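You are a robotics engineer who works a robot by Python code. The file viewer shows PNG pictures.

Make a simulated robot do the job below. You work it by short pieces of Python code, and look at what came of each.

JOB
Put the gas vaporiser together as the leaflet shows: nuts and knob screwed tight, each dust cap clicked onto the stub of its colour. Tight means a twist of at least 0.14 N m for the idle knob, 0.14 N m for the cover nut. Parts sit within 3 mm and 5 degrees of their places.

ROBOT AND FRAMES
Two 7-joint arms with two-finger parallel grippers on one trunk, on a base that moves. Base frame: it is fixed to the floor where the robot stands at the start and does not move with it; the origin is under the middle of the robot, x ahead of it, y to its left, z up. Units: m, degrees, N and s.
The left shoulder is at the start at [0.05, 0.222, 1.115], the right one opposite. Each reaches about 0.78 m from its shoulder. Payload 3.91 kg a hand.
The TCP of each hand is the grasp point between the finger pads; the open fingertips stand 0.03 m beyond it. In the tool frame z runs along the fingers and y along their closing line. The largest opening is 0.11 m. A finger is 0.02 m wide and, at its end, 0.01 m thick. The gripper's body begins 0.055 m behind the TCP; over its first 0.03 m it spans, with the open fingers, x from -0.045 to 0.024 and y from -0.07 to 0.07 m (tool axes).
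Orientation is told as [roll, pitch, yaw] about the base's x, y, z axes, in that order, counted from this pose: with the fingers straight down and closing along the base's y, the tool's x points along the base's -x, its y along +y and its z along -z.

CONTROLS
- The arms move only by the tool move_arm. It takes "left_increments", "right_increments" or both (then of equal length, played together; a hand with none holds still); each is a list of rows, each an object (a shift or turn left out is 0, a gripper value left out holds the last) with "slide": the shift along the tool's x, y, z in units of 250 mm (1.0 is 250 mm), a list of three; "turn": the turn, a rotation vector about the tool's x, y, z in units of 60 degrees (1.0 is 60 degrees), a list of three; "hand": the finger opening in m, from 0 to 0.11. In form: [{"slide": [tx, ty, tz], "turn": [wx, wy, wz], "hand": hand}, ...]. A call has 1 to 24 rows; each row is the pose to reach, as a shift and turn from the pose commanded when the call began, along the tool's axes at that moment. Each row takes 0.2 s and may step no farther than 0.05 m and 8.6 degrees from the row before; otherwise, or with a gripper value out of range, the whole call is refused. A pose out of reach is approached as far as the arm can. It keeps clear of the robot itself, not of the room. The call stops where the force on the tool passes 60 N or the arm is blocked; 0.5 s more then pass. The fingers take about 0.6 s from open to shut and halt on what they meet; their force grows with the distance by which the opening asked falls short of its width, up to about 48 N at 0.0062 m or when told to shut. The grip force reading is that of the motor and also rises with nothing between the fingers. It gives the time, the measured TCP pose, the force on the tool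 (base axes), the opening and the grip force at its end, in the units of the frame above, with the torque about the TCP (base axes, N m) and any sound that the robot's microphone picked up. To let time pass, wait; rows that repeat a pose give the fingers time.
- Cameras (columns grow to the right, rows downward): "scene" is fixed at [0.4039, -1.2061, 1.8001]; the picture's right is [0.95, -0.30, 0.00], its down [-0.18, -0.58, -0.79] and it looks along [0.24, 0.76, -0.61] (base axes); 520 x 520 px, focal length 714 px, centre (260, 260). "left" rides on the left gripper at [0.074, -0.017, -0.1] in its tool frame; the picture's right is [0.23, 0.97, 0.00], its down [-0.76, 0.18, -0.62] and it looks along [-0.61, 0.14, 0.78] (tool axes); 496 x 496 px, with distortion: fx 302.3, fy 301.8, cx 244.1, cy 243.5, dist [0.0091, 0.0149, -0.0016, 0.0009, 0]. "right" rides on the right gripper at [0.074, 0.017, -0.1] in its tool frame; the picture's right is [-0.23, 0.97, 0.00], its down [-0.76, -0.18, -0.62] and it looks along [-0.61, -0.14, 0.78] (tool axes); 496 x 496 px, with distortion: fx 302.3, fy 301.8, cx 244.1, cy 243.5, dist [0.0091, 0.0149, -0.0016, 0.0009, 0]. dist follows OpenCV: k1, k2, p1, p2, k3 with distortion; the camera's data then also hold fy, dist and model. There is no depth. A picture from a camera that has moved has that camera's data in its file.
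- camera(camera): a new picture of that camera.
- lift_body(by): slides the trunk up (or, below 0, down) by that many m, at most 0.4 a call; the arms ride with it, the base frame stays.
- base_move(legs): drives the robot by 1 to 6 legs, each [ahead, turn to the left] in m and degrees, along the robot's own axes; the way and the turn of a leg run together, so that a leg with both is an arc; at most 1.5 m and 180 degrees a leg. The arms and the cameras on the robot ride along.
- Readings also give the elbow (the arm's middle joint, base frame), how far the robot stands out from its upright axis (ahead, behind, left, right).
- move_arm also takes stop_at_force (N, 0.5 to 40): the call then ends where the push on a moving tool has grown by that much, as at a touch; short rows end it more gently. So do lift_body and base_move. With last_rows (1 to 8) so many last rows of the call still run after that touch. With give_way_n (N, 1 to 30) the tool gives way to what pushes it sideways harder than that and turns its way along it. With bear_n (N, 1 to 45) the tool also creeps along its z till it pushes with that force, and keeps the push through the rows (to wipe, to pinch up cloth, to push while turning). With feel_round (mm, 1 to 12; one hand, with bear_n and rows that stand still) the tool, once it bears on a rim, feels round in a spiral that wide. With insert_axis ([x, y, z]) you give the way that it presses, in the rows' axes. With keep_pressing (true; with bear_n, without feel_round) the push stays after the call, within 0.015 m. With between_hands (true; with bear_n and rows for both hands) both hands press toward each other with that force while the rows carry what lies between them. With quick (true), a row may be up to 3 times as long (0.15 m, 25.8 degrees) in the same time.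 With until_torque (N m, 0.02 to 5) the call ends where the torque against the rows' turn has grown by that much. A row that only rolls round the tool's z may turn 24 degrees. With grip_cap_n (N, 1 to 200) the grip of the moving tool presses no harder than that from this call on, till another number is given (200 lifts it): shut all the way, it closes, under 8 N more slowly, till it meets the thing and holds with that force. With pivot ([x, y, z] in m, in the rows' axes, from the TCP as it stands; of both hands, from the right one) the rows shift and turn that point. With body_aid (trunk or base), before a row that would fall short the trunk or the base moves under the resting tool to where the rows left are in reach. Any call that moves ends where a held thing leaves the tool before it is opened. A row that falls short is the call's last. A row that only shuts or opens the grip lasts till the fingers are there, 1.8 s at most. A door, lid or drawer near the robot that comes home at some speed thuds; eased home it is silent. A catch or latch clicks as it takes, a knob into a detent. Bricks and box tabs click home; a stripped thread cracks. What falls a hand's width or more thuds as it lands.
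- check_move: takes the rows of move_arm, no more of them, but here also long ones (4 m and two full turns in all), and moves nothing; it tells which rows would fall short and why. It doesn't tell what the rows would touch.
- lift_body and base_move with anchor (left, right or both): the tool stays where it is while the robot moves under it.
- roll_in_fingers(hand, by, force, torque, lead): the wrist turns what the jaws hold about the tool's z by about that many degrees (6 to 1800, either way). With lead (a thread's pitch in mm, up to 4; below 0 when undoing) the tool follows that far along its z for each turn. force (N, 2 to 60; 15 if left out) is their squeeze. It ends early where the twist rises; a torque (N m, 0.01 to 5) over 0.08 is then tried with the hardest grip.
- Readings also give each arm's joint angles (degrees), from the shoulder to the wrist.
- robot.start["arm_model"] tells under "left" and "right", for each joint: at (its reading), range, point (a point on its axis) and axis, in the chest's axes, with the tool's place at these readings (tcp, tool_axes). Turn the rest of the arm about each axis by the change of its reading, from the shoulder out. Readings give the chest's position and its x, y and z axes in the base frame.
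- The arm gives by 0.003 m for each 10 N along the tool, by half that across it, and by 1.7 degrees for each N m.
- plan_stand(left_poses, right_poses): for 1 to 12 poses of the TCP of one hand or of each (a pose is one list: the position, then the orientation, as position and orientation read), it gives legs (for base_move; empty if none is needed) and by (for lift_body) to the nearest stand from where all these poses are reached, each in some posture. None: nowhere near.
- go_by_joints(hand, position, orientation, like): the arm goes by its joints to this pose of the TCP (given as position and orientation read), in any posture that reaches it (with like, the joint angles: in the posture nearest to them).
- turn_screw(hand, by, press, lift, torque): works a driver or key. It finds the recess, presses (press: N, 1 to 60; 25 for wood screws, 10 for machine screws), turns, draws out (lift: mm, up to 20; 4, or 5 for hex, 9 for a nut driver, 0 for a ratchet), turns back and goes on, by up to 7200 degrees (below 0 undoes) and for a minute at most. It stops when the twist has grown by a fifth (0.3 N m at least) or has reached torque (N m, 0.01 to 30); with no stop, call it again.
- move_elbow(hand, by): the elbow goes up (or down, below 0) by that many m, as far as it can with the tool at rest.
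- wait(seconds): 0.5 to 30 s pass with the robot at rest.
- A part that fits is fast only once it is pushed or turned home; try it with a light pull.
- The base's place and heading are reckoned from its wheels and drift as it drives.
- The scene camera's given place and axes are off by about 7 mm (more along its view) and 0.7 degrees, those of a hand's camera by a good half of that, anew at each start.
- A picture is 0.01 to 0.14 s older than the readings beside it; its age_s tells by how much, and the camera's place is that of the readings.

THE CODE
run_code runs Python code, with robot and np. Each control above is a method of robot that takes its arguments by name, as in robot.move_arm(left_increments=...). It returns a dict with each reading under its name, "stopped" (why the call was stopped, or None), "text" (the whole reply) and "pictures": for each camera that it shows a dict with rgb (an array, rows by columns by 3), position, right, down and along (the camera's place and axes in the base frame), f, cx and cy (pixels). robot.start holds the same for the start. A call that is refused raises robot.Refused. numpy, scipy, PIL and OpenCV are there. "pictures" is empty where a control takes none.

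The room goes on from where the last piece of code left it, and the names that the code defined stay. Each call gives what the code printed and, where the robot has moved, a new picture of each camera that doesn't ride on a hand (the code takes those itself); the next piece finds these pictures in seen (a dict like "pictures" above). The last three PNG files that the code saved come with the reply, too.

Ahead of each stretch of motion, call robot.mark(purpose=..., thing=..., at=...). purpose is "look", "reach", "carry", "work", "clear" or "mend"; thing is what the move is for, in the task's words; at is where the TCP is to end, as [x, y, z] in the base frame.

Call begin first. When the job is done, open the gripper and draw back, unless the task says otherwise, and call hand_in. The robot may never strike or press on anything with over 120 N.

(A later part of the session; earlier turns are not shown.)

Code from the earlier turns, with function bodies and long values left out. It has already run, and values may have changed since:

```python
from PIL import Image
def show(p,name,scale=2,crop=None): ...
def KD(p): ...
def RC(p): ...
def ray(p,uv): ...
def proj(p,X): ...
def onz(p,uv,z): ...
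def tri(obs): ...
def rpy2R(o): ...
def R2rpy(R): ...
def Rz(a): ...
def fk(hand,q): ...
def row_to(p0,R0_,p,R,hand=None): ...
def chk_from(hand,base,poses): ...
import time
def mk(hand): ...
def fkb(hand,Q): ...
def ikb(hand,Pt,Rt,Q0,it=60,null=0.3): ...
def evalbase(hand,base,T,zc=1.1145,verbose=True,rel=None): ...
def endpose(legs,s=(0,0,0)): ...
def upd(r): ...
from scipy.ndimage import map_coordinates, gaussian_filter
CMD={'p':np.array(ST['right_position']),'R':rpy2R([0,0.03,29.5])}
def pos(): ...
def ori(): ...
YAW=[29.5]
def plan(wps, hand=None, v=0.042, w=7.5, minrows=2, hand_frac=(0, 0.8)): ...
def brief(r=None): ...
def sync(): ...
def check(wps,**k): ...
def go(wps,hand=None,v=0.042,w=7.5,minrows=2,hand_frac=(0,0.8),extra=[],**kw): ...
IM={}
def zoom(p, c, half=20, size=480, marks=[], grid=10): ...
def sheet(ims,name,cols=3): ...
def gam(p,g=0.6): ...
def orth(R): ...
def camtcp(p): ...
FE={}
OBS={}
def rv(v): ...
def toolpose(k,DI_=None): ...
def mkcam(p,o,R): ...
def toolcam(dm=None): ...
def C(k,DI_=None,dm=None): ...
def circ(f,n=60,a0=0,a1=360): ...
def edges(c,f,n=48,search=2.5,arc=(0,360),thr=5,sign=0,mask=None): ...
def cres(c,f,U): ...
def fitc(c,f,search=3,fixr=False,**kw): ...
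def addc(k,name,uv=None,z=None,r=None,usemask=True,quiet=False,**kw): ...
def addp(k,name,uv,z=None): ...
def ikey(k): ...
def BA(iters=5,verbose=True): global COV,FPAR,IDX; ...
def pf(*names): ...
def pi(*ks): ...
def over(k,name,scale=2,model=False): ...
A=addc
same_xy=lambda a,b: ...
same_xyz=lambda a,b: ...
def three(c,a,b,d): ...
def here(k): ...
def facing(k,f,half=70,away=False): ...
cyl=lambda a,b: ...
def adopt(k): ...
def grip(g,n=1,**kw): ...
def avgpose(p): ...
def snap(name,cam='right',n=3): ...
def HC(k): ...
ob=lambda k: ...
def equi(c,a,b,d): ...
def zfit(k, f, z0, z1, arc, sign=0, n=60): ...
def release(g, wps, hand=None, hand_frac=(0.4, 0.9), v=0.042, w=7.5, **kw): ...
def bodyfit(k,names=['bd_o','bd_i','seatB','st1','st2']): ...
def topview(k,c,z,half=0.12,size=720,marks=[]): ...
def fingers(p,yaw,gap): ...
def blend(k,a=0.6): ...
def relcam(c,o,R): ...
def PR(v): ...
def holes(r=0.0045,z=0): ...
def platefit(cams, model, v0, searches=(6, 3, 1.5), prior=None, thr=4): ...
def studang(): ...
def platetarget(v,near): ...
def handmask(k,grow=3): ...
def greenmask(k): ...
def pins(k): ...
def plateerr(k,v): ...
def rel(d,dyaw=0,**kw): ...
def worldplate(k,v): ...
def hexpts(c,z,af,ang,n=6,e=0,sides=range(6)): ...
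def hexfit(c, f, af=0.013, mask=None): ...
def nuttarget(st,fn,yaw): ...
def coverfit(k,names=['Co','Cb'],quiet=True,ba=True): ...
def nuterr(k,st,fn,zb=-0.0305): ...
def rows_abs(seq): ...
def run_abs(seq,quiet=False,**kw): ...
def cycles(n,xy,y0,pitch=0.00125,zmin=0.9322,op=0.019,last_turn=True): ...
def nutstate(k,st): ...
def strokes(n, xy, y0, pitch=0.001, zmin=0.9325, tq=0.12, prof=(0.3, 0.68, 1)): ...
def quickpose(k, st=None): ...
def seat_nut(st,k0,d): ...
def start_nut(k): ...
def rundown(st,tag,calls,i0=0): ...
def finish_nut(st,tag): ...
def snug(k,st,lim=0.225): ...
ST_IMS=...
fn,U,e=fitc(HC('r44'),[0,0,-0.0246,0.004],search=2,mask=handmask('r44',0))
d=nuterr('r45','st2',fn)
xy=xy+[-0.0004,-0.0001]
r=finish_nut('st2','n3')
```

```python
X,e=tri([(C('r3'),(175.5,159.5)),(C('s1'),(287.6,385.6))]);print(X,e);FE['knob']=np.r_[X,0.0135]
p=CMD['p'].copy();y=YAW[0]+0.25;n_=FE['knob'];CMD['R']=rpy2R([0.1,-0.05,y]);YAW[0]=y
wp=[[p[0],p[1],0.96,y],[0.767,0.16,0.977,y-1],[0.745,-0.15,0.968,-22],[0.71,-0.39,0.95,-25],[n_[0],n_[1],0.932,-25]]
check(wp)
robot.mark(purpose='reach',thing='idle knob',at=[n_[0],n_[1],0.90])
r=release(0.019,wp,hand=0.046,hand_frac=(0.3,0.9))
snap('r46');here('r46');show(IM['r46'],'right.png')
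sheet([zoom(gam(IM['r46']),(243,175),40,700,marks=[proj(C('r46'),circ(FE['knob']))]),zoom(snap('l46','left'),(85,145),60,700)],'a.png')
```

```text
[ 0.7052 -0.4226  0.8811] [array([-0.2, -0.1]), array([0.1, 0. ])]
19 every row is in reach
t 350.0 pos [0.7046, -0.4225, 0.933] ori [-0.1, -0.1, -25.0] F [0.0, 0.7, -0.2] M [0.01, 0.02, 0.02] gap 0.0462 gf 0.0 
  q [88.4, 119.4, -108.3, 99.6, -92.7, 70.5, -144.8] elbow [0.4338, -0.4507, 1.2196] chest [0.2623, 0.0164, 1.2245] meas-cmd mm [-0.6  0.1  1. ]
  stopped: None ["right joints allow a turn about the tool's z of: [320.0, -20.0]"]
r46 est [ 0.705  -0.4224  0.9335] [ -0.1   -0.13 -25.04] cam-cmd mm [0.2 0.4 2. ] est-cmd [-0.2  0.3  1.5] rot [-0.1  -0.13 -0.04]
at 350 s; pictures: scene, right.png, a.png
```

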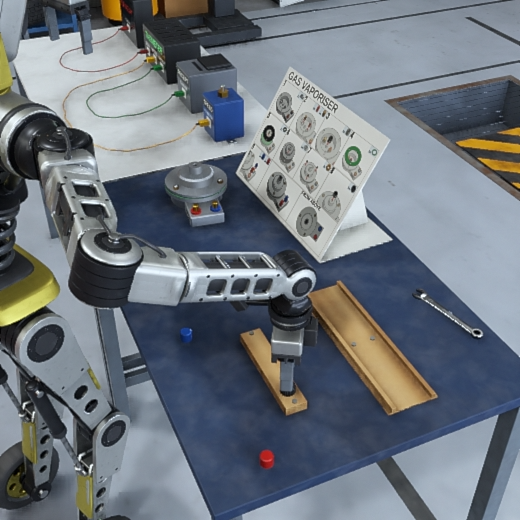

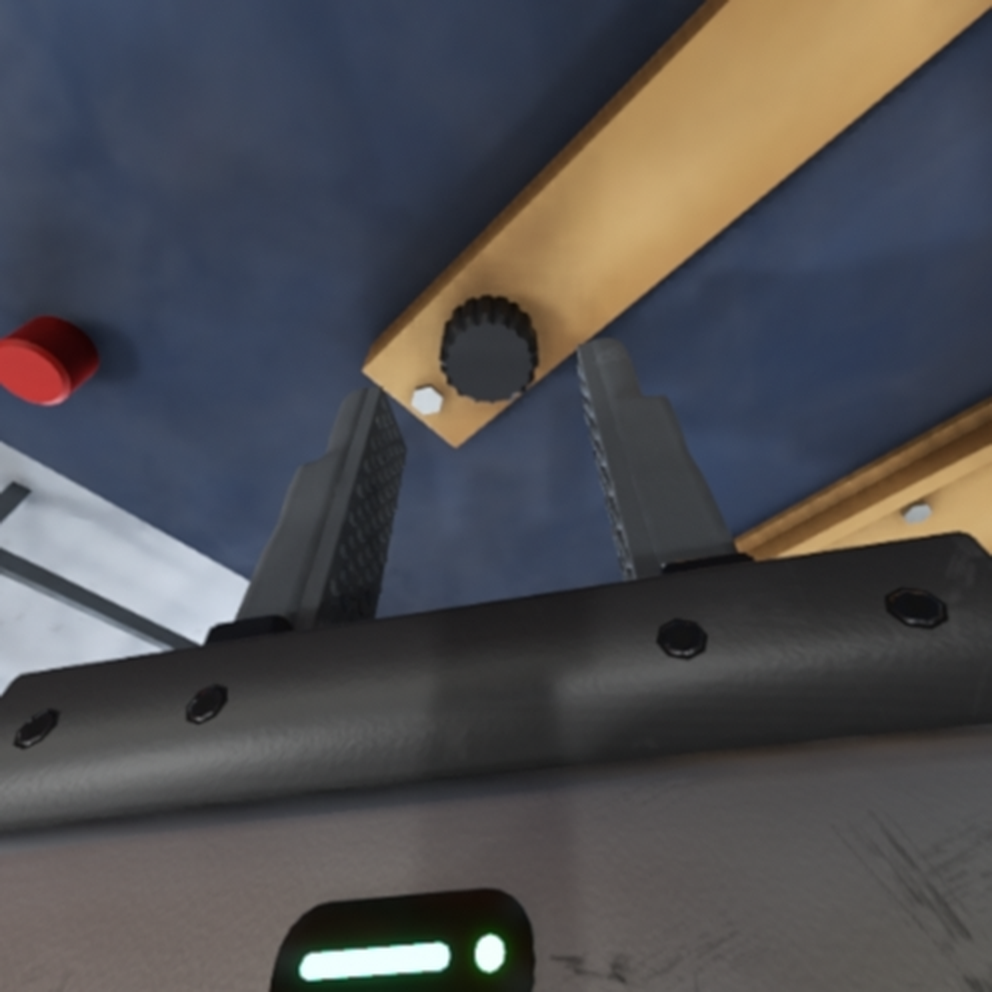

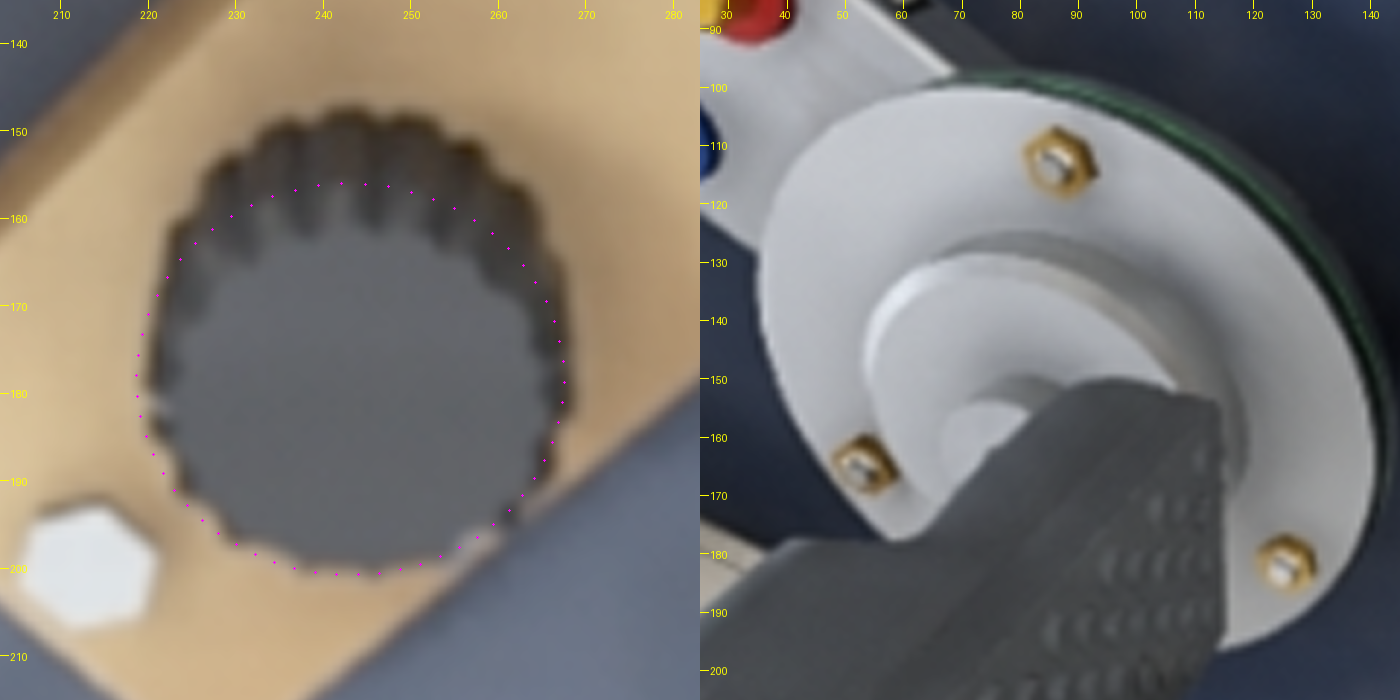

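```python
A('r46','red',search=3);addp('r46','knob',(243.8,179.8));addp('r3','knob',(175.5,159.5));addp('s1','knob',(287.6,385.6));BA(3);pf('knob');blend('r46',0.6);n_=FE['knob']
r=go([[n_[0],n_[1],0.9003,-25]],v=0.018,extra=[None,0.0],grip_cap_n=25)
snap('r47');t,_=here('r47')
fk_=np.r_[Rz(25)@(n_[:3]-t),0.0128];print(fk_)
sheet([zoom(gam(IM['r47']),(243,200),40,700,marks=[proj(HC('r47'),circ(fk_))])],'a.png')
yw=50;p=CMD['p'];T_=FE['Cb'][:2]
wp=[[p[0],p[1],0.928,-25],[0.706,-0.40,0.962,-22],[0.725,-0.12,1.01,12],[0.716,0.2,1.022,44],[T_[0],T_[1],1.003,yw]]
check(wp+[[T_[0],T_[1],0.975,yw],[T_[0],T_[1],0.975,yw-150],[T_[0],T_[1],0.975,yw-300]])
```

```text
r46 red [ 0.6285 -0.5399  0.8672  0.0112] 34 0.15
cost 646.2 mount [ 0.14  0.77 -0.88  0.07  0.15 -0.03] +- [0.2  0.13 0.74 0.03 0.04 0.04] fingers [0.0096 0.03   0.0009]
bad: []
knob     [ 0.7051 -0.4225  0.8805  0.0135] +- [ 0.32  0.36  0.93 30.  ]
r46 est [ 0.7044 -0.4223  0.933 ] [ -0.07  -0.12 -25.09] cam-cmd mm [0.2 0.4 2. ] est-cmd [-0.7  0.3  1. ] rot [-0.07 -0.12 -0.09]
t 352.4 pos [0.7048, -0.4218, 0.9018] ori [-0.2, 0.0, -25.0] F [1.3, -0.5, 0.5] M [0.03, 0.0, 0.0] gap 0.0268 gf 23.6 
  q [87.9, 116.5, -114.4, 97.0, -92.6, 63.9, -144.4] elbow [0.4485, -0.4478, 1.2214] chest [0.2624, 0.0164, 1.2247] meas-cmd mm [-0.3  0.7  1.5]
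  stopped: None ['left_mean force: [0.03, 0.01, 0.0]', 'right_mean force: [0.09, 0.05, -0.22]', "right joints allow a turn about the tool's z of: [320.0, -20.0]"]
r47 est [ 0.705  -0.4214  0.9011] [ -0.27   0.01 -25.05] cam-cmd mm [0.1 1.6 0.2] est-cmd [-0.1  1.1  0.8] rot [-0.27  0.01 -0.05]
[ 0.0006 -0.001  -0.0207  0.0128]
60 right hand would fall short: row 22, 23, 24 (row 22: joint 7 at its end (1 is at the shoulder); short by 0.001 m and 69.0 degrees; another posture of the arm reaches the last pose; with body_aid the robot looks for a place from which the rows are in reach)
at 352 s; pictures: scene, a.png
```

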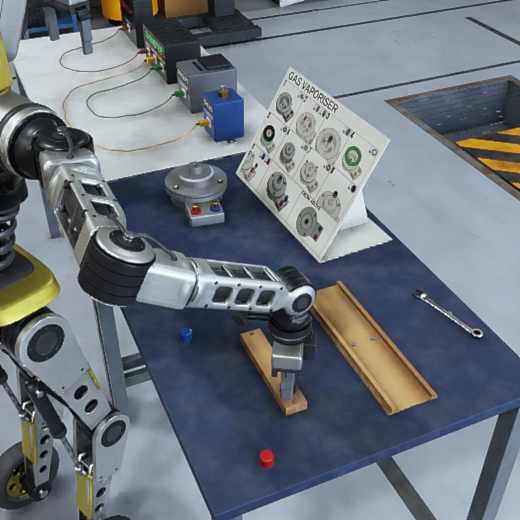

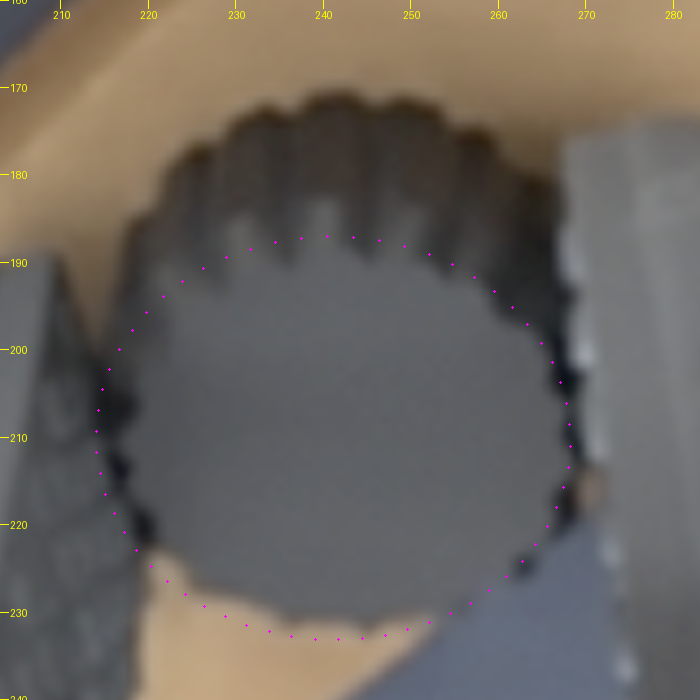

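```python
fk_[:3]=onz(HC('r47'),(242.7,209.3),-0.0207);print(fk_)
check(wp)
robot.mark(purpose='carry',thing='idle knob',at=[T_[0],T_[1],0.98])
r=go(wp,extra=[None])
snap('r48');coverfit('r48',['Co']);here('r48');show(IM['r48'],'right.png')
sheet([zoom(gam(IM['r48']),(243,190),50,700,marks=[proj(HC('r48'),circ(fk_)),proj(C('r48'),circ(FE['Cb']))]),zoom(snap('s48','scene'),(194,157),22,700)],'a.png')
```

```text
[-0.0004  0.     -0.0207  0.0128]
20 every row is in reach
t 357.0 pos [0.7155, 0.2598, 1.0019] ori [-0.4, -0.2, 49.7] F [0.1, -0.5, 0.7] M [0.02, 0.01, 0.01] gap 0.0268 gf 23.5 
  q [87.4, 8.5, -92.1, 67.2, -91.8, 86.7, -141.5] elbow [0.6882, -0.0252, 1.2077] chest [0.2624, 0.0163, 1.224] meas-cmd mm [ 2.5  0.3 -1.1]
  stopped: None ["right joints allow a turn about the tool's z of: [310.0, -30.0]"]
cost 652.3 mount [ 0.22  0.79 -1.02  0.06  0.15 -0.03] +- [0.19 0.13 0.74 0.03 0.04 0.04] fingers [0.0096 0.03   0.001 ]
bad: []
r48 est [0.7147 0.2597 1.0014] [-0.28 -0.21 49.73] cam-cmd mm [ 2.6  0.7 -1.8] est-cmd [ 1.7  0.2 -1.6] rot [-0.28 -0.21 -0.27]
at 357 s; pictures: scene, right.png, a.png
```

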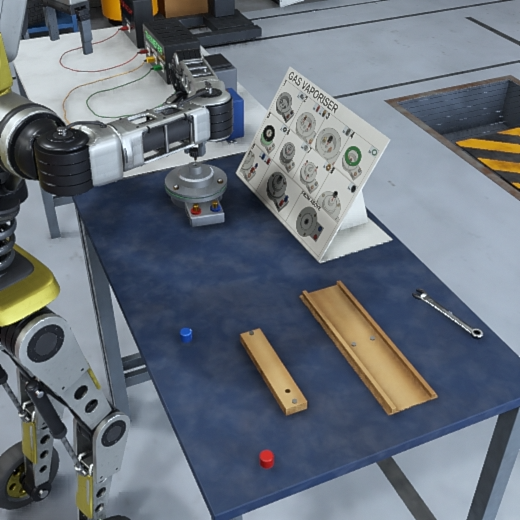

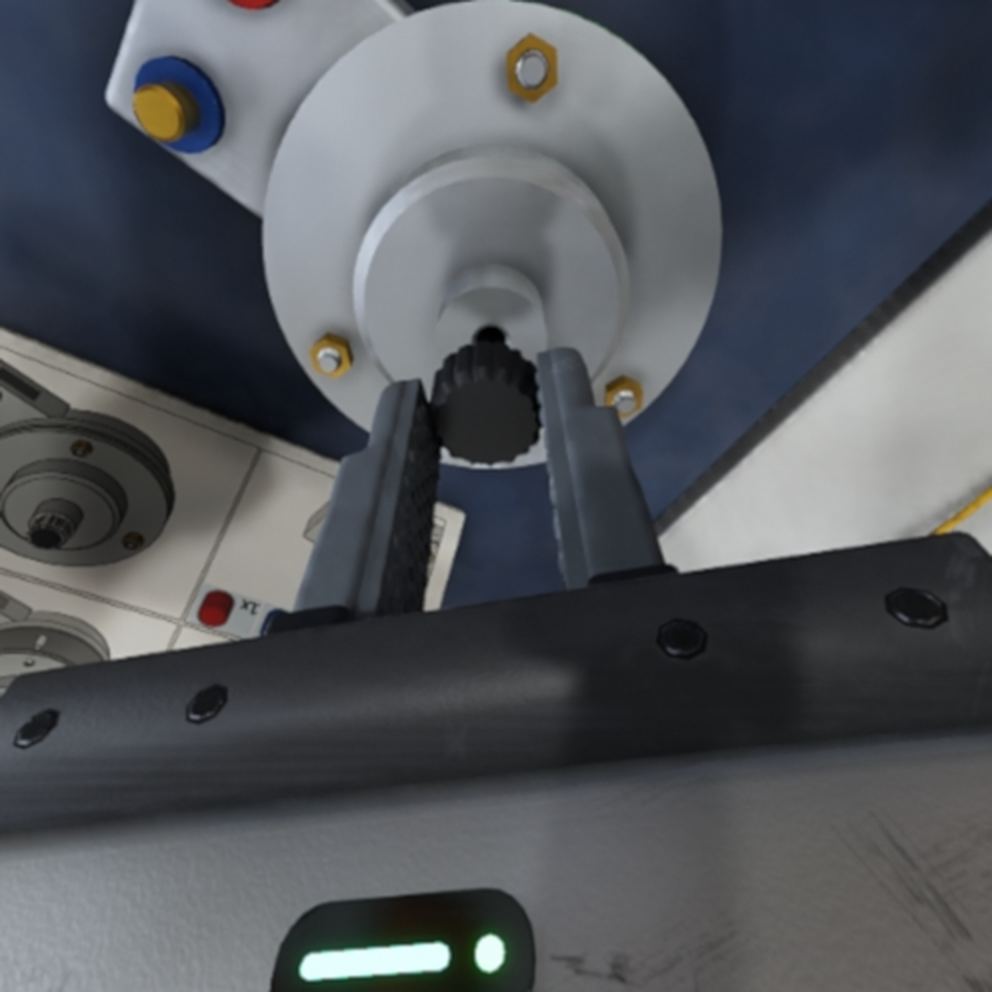

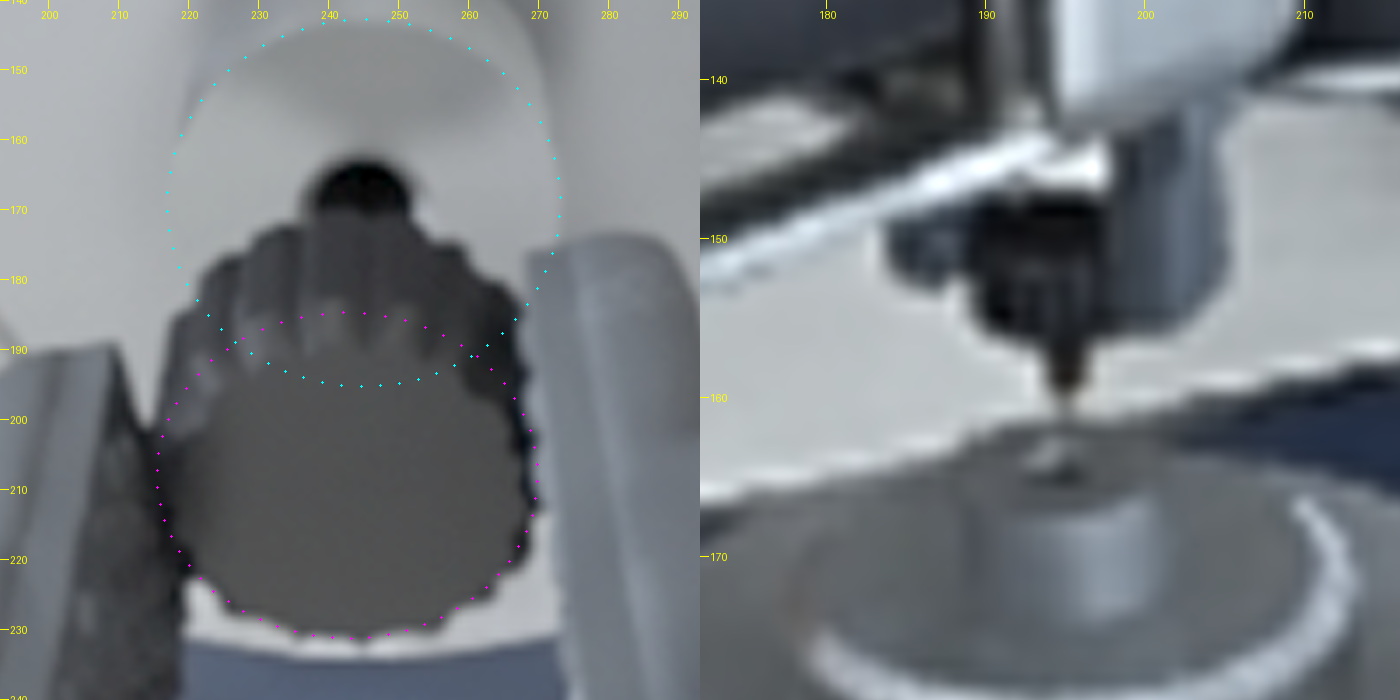

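```python
coverfit('r48',['Cb']);bodyfit('r48',['st1','st2'])
d=nuterr('r48','Cb',fk_,-0.045);CMD['p'][2]=toolpose('r48')[0][2]
CMD['R']=rpy2R([-0.15,-0.1,49.8]);YAW[0]=49.8
p=CMD['p'].copy();p[:2]-=0.75*d[:2]
r=go([[p[0],p[1],p[2]-0.006,yw],[p[0],p[1],0.974,yw]],v=0.0035,stop_at_force=3.5)
k='r49';snap(k);quickpose(k);d=nuterr(k,'Cb',fk_,-0.0347)
sheet([zoom(gam(IM[k]),(243,190),50,700),zoom(snap('s49','scene'),(194,160),22,700)],'a.png')
```

```text
cost 656.8 mount [ 0.23  0.78 -1.02  0.06  0.15 -0.03] +- [0.19 0.13 0.74 0.02 0.04 0.04] fingers [0.0096 0.03   0.001 ]
bad: []
cost 869.8 mount [ 0.25  0.8  -1.04  0.06  0.15 -0.03] +- [0.18 0.12 0.73 0.02 0.03 0.04] fingers [0.0096 0.03   0.001 ]
bad: [('r48', 'st1', 180), ('r48', 'st2', 25)]
held - target mm [ 1.5  -0.23 15.28]
t 358.9 pos [0.7115, 0.26, 0.9877] ori [-0.2, 0.1, 50.1] F [-0.1, -0.3, -0.3] M [-0.03, -0.01, -0.02] gap 0.0268 gf 23.5 
  q [86.1, 8.0, -92.8, 66.3, -92.3, 85.6, -142.1] elbow [0.6818, -0.0243, 1.2013] chest [0.2624, 0.0163, 1.224] meas-cmd mm [-0.4  0.3 13.7]
  stopped: stopped in row 7 (right hand): the force on the tool changed by as much as was asked; the commanded pose now lies on the row's line, as far along as the tool got ["right joints allow a turn about the tool's z of: [310.0, -30.0]", "stopped in row 7 (right hand): the force on the tool changed by as much as was asked; the commanded pose now lies on the row's line, as far along as the tool got"]
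r49 shift mm [ 1.  -0.2  0.4] cost 9.7
r49 est [0.7128 0.2605 0.9876] [-0.17  0.13 50.06] cam-cmd mm [ 0.7  1.4 -1.2] est-cmd [ 1.3  0.5 -0.1] rot [-0.17  0.13  0.06]
held - target mm [-0.54  0.52 11.52]
at 359 s; pictures: scene, a.png
```

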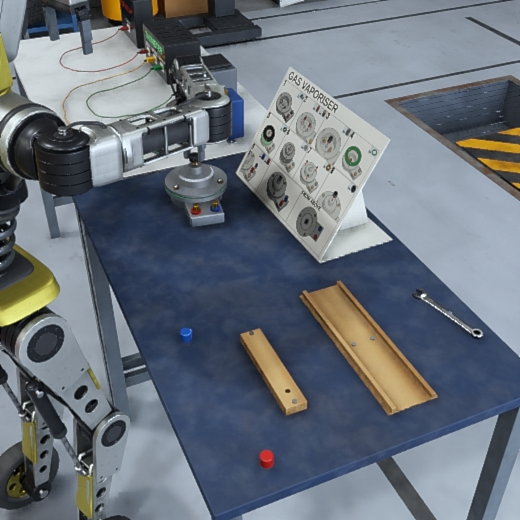

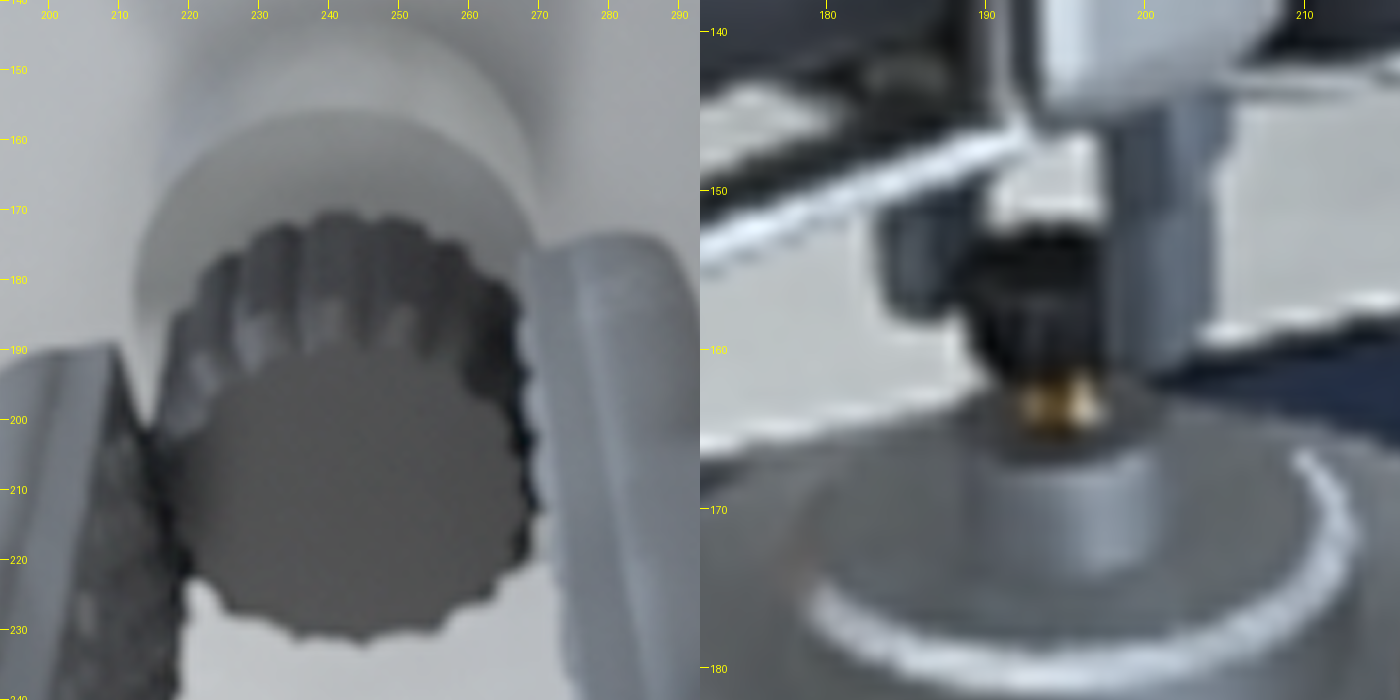

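```python
del OBS['r48','st1'];del OBS['r48','st2'];BA(3)
robot.mark(purpose='work',thing='idle knob',at=[*FE['Cb'][:2],0.978])
CMD['p']=toolpose('r49')[0].copy();xy=FE['Cb'][:2].copy();p=np.r_[xy,CMD['p'][2]];y=YAW[0]
print(p-CMD['p'])
r=run_abs([(p,y-4,None)]+[(p,y-a,None) for a in(12,24,38,54,70,86,102,116,124)],bear_n=4,until_torque=0.15)
k='r50';snap(k);quickpose(k);d=nuterr(k,'Cb',fk_,-0.0347)
sheet([zoom(gam(IM[k]),(243,190),50,700),zoom(snap('s50','scene'),(194,160),22,700)],'a.png')
```

```text
cost 656.8 mount [ 0.23  0.78 -1.02  0.06  0.15 -0.03] +- [0.19 0.13 0.74 0.02 0.04 0.04] fingers [0.0096 0.03   0.001 ]
bad: []
[ 0.0003 -0.0009  0.    ]
t 359.8 pos [0.7112, 0.2657, 0.9978] ori [0.8, -0.7, 48.4] F [-0.5, 0.5, 0.0] M [0.0, -0.01, 0.02] gap 0.0116 gf 0.2 
  q [86.8, 8.2, -91.9, 66.9, -91.9, 85.6, -140.1] elbow [0.6848, -0.0262, 1.2102] chest [0.2604, 0.0169, 1.2231] meas-cmd mm [-2.   6.1 10.2]
  stopped: stopped in row 2 (right hand): the held thing left the tool; the commanded pose is now the measured one ["right joints allow a turn about the tool's z of: [310.0, -30.0]", 'heard: thud', 'stopped in row 2 (right hand): the held thing left the tool; the commanded pose is now the measured one']
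r50 shift mm [ 1.3 -0.5  2.6] cost 40.4
r50 est [0.7136 0.2643 1.0004] [ 0.7  -0.72 48.36] cam-cmd mm [ 0.2  4.3 10.1] est-cmd [ 0.4  4.7 12.8] rot [ 0.7  -0.72 -0.04]
held - target mm [ 0.16  5.06 24.39]
at 360 s; pictures: scene, a.png
```

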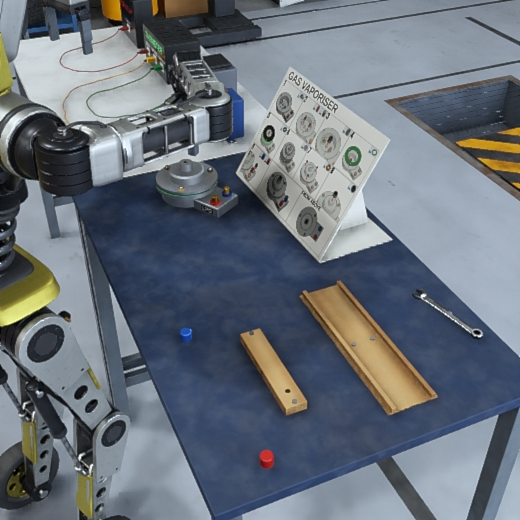

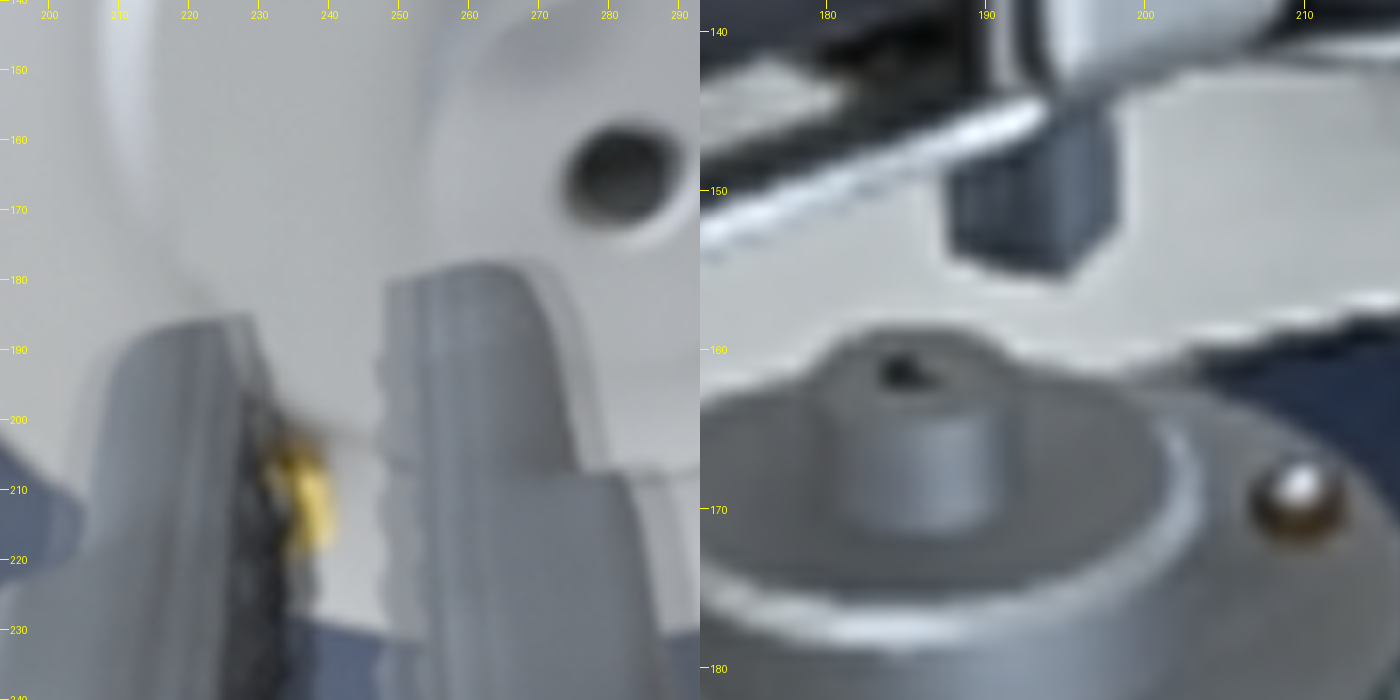

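```python
time.sleep(3)
snap('s51','scene',4);snap('l51','left');snap('r51')
dif=np.abs(IM['s51']['rgb'].astype(int)-IM['s49']['rgb'].astype(int)).max(2)
o=Image.new('RGB',(2080,1040));o.paste(Image.fromarray(IM['s51']['rgb']).resize((1040,1040),Image.LANCZOS),(0,0));o.paste(Image.fromarray((dif*5).clip(0,255).astype(np.uint8)).resize((1040,1040)),(1040,0));o.save('scene.png')
show(IM['l51'],'left.png');show(IM['r51'],'right.png')
```

```text
at 362 s; pictures: left.png, right.png
```

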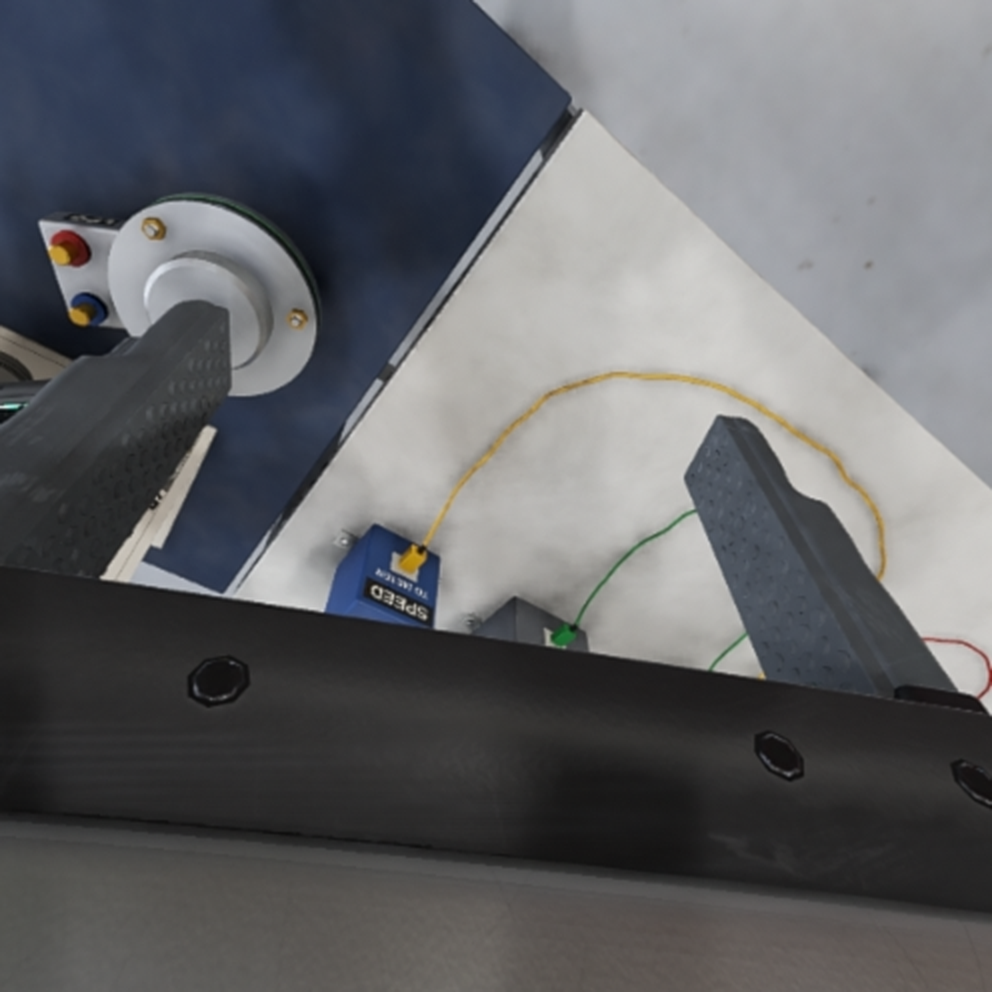

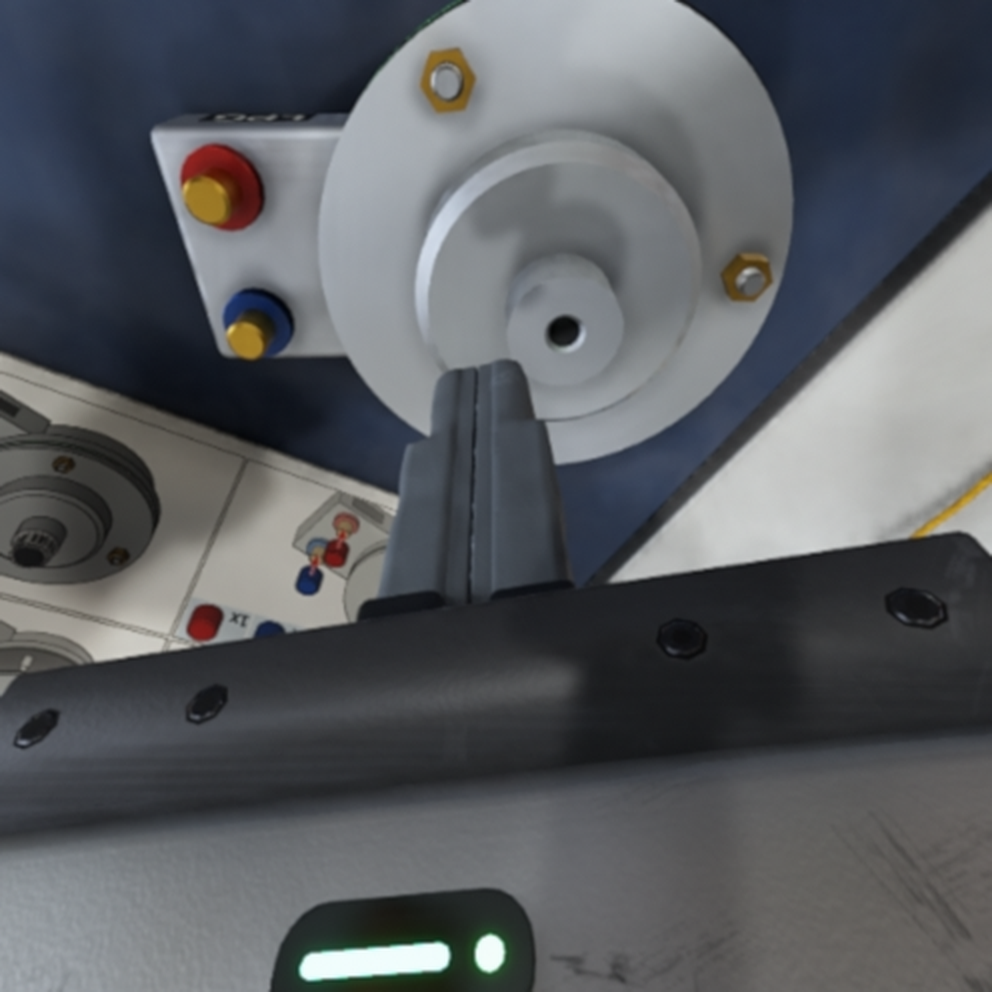

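```python
def diffim(a,b):
    A_=gaussian_filter(IM[a]['rgb'].astype(float),(0.6,0.6,0));B_=gaussian_filter(IM[b]['rgb'].astype(float),(0.6,0.6,0))
    g=np.median(A_/(B_+1e-3),axis=(0,1));return np.abs(A_-B_*g).max(2)
show(IM['s51'],'a.png',2.5)
show((diffim('s51','s49')*10).clip(0,255).astype(np.uint8),'b.png',2)
show((diffim('s50','s51')*10).clip(0,255).astype(np.uint8),'c.png',2)
print(r['text'])
```

```text
clock: 359.8
left_position: [0.4762, 0.358, 1.2534]
left_orientation: [0.0, -0.1, 29.6]
left_wrist_force: [-0.5, 0.3, -0.6]
left_moment: [0.01, 0.0, 0.0]
left_finger_gap: 0.1101
left_finger_force: 0.1
left_joint angles: [131.0, 47.8, -96.6, 107.7, 123.9, -104.0, 62.7]
left_elbow: [0.2376, 0.4963, 1.3629]
right_position: [0.7112, 0.2657, 0.9978]
right_orientation: [0.8, -0.7, 48.4]
right_wrist_force: [-0.5, 0.5, 0.0]
right_moment: [0.0, -0.01, 0.02]
right_finger_gap: 0.0116
right_finger_force: 0.2
right_joint angles: [86.8, 8.2, -91.9, 66.9, -91.9, 85.6, -140.1]
right_elbow: [0.6848, -0.0262, 1.2102]
right joints allow a turn about the tool's z of: [310.0, -30.0]
trunk travel left (down, up): [-0.466, 0.017]
robot x, y, heading: [0.2636, 0.0168, 29.6]
stands out: [0.561, 0.293, 0.493, 0.307]
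chest position: [0.2604, 0.0169, 1.2231]
chest axes: [[0.8702, 0.4927, 0.0004], [-0.4927, 0.8702, -0.0003], [-0.0005, 0.0001, 1.0]]
heard: thud
stopped in row 2 (right hand): the held thing left the tool; the commanded pose is now the measured one
at 362 s; pictures: a.png, b.png, c.png
```

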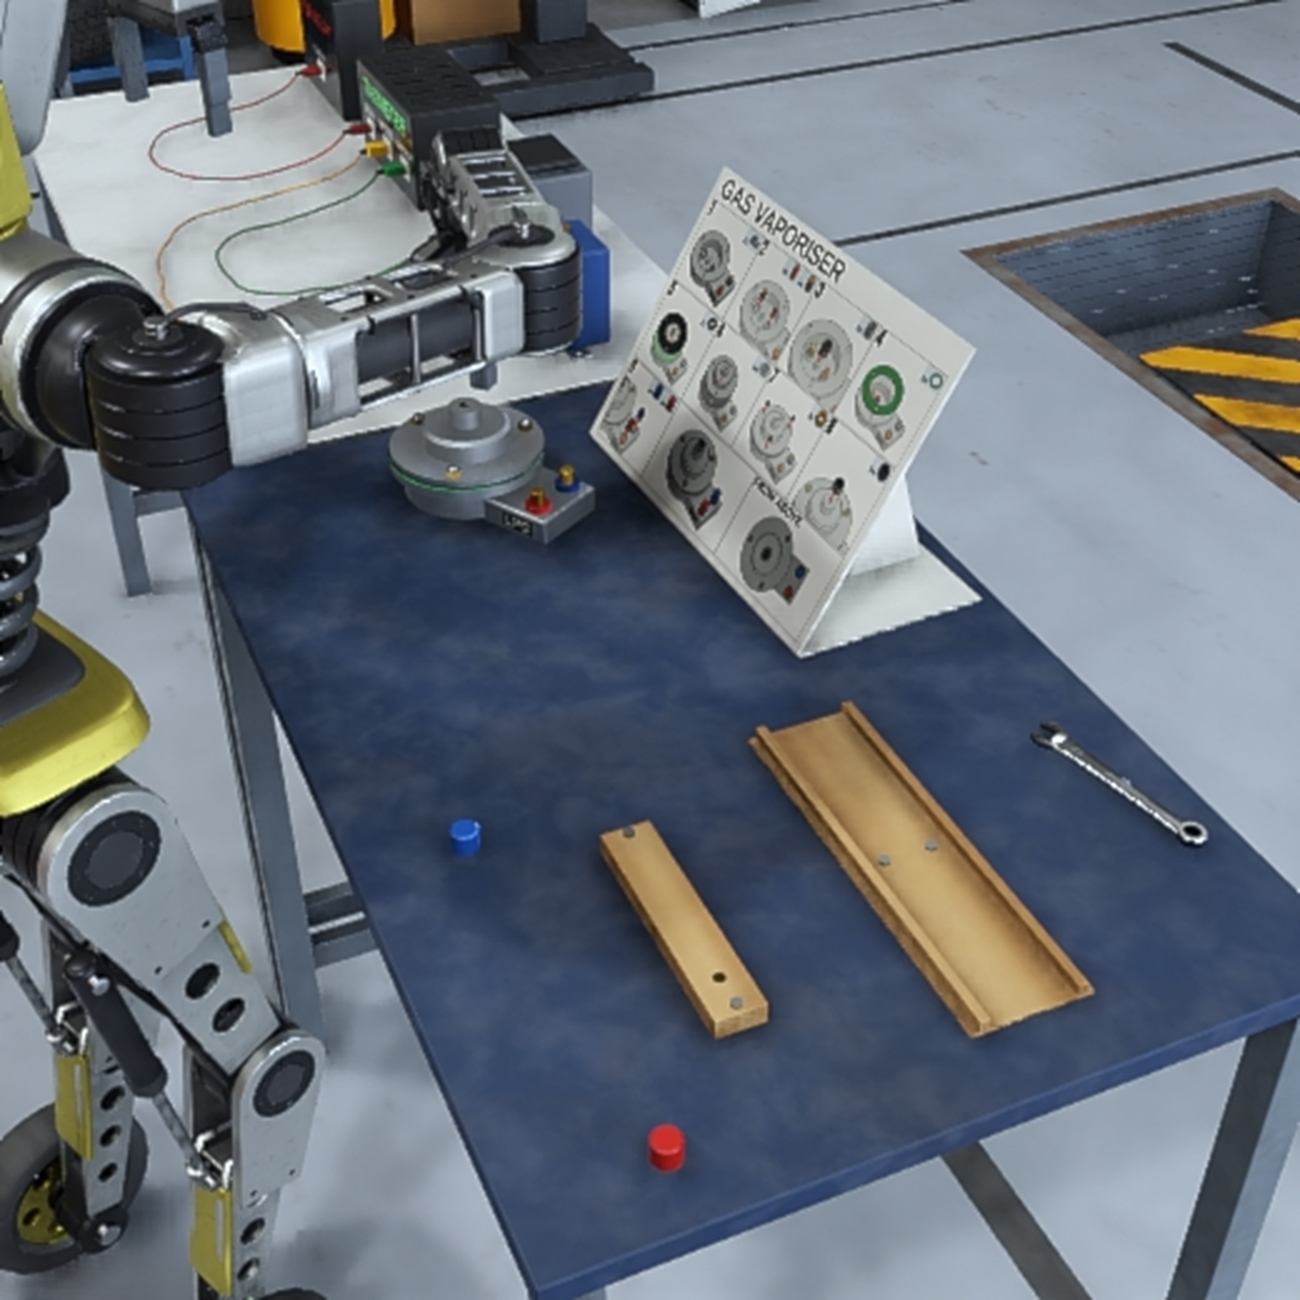

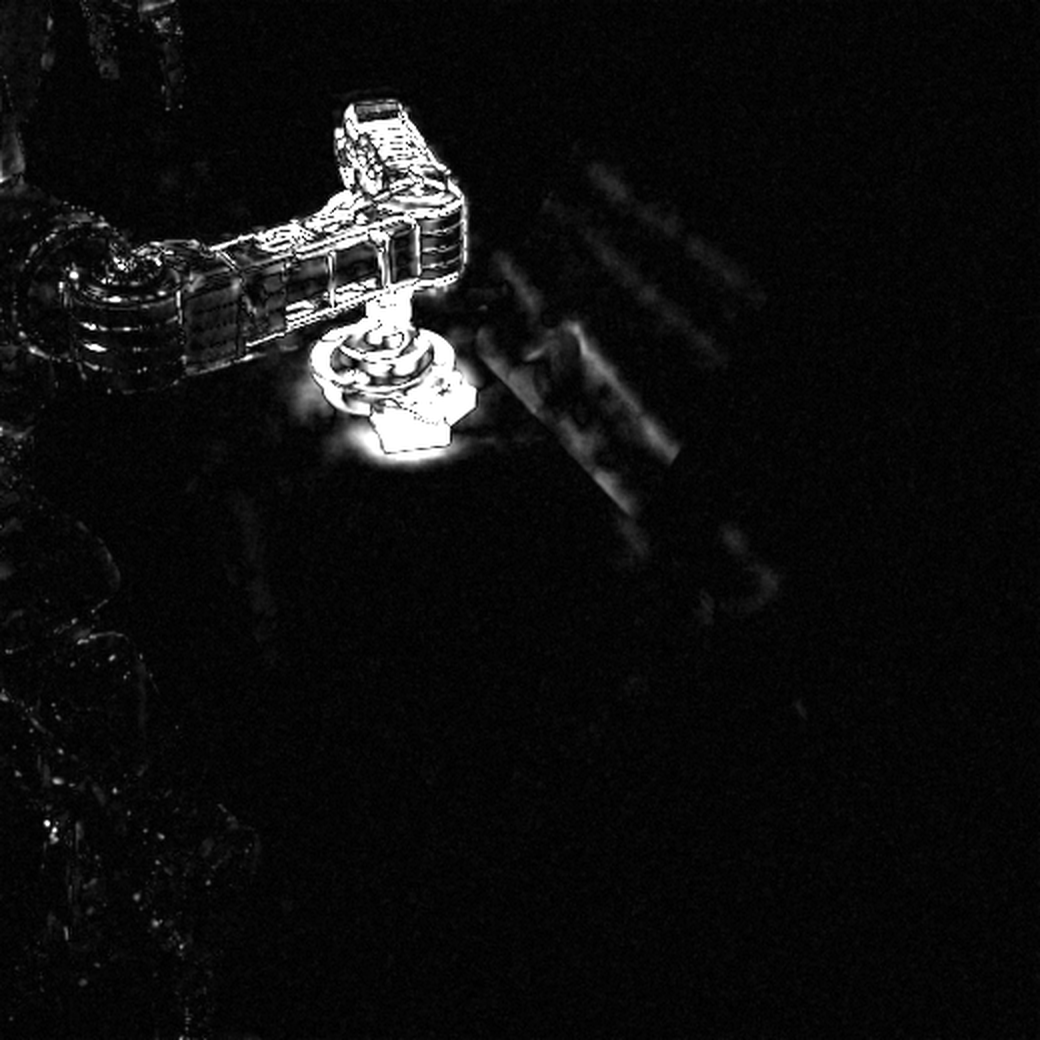

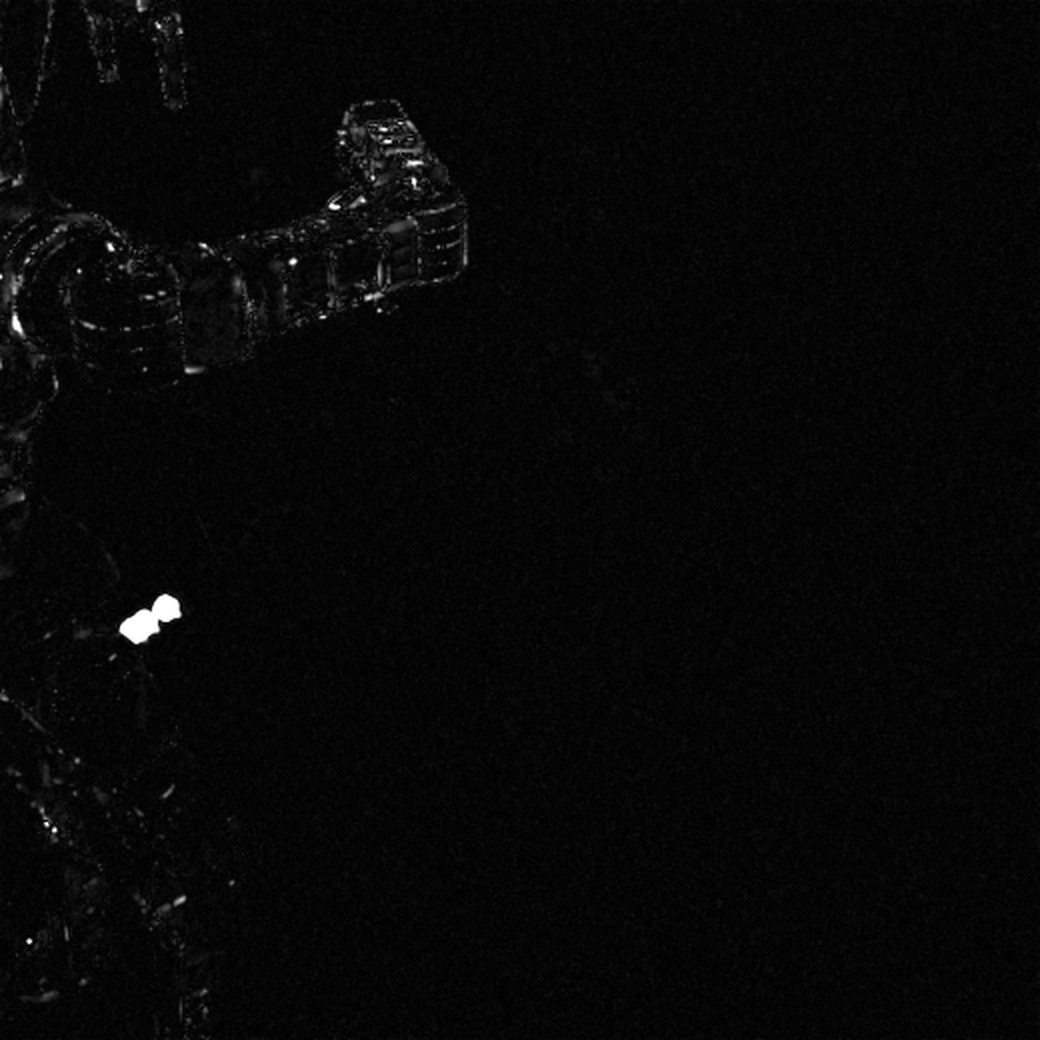

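```python
IM['sseen']=dict(seen['scene'],cam='scene')
sheet([zoom(IM['s50'],(70,320),45,600),zoom(IM['sseen'],(70,320),45,600),zoom(np.repeat((diffim('sseen','s51')*5).clip(0,255).astype(np.uint8)[...,None],3,2),(70,320),70,600)],'a.png')
for uv in [(83,303.5),(71,311),(67,315)]:
    print(uv,[np.round(onz(C('s50'),uv,z),3) for z in(0.9,0.8,0.7,0.6,0.4,0.2,0)])
c=C('r51');m=handmask('r51')
f,U,e=fitc(c,np.r_[onz(c,(281,166),0.9408),0.016],search=3,thr=2,mask=m);print('boss',f,e)
f2,U,e=fitc(c,np.r_[f[:2],0.901,0.075],search=5,n=120,sign=-1,mask=m);print('cover',f2,e)
for uv in[(223,40),(374.5,140.5)]:
    X=onz(c,uv,0.9105);d=X[:2]-f2[:2];print(X,np.hypot(*d),np.degrees(np.arctan2(d[1],d[0]))%120)
print('was',FE['Co'],studang())
```

```text
(83, 303.5) [array([ 0.398, -0.12 ,  0.9  ]), array([0.398, 0.001, 0.8  ]), array([0.398, 0.122, 0.7  ]), array([0.398, 0.243, 0.6  ]), array([0.398, 0.485, 0.4  ]), array([0.398, 0.727, 0.2  ]), array([ 0.398,  0.969, -0.   ])]
(71, 311) [array([ 0.374, -0.135,  0.9  ]), array([ 0.371, -0.016,  0.8  ]), array([0.369, 0.104, 0.7  ]), array([0.366, 0.223, 0.6  ]), array([0.36 , 0.462, 0.4  ]), array([0.355, 0.701, 0.2  ]), array([ 0.349,  0.94 , -0.   ])]
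(67, 315) [array([ 0.366, -0.144,  0.9  ]), array([ 0.362, -0.026,  0.8  ]), array([0.358, 0.092, 0.7  ]), array([0.355, 0.211, 0.6  ]), array([0.347, 0.448, 0.4  ]), array([0.34 , 0.685, 0.2  ]), array([ 0.332,  0.921, -0.   ])]
boss [0.6952 0.2807 0.9408 0.0161] 0.2753570350525173
cover [0.6952 0.2807 0.901  0.0755] 0.15483023217683434
[0.6684 0.2229 0.9105] 0.06372884037015482 5.107085222947262
[0.6575 0.329  0.9105] 0.06121387645168166 8.025366766285401
was [0.7131 0.2596 0.9015 0.0749] 88.31451071638503
at 362 s; pictures: a.png
```

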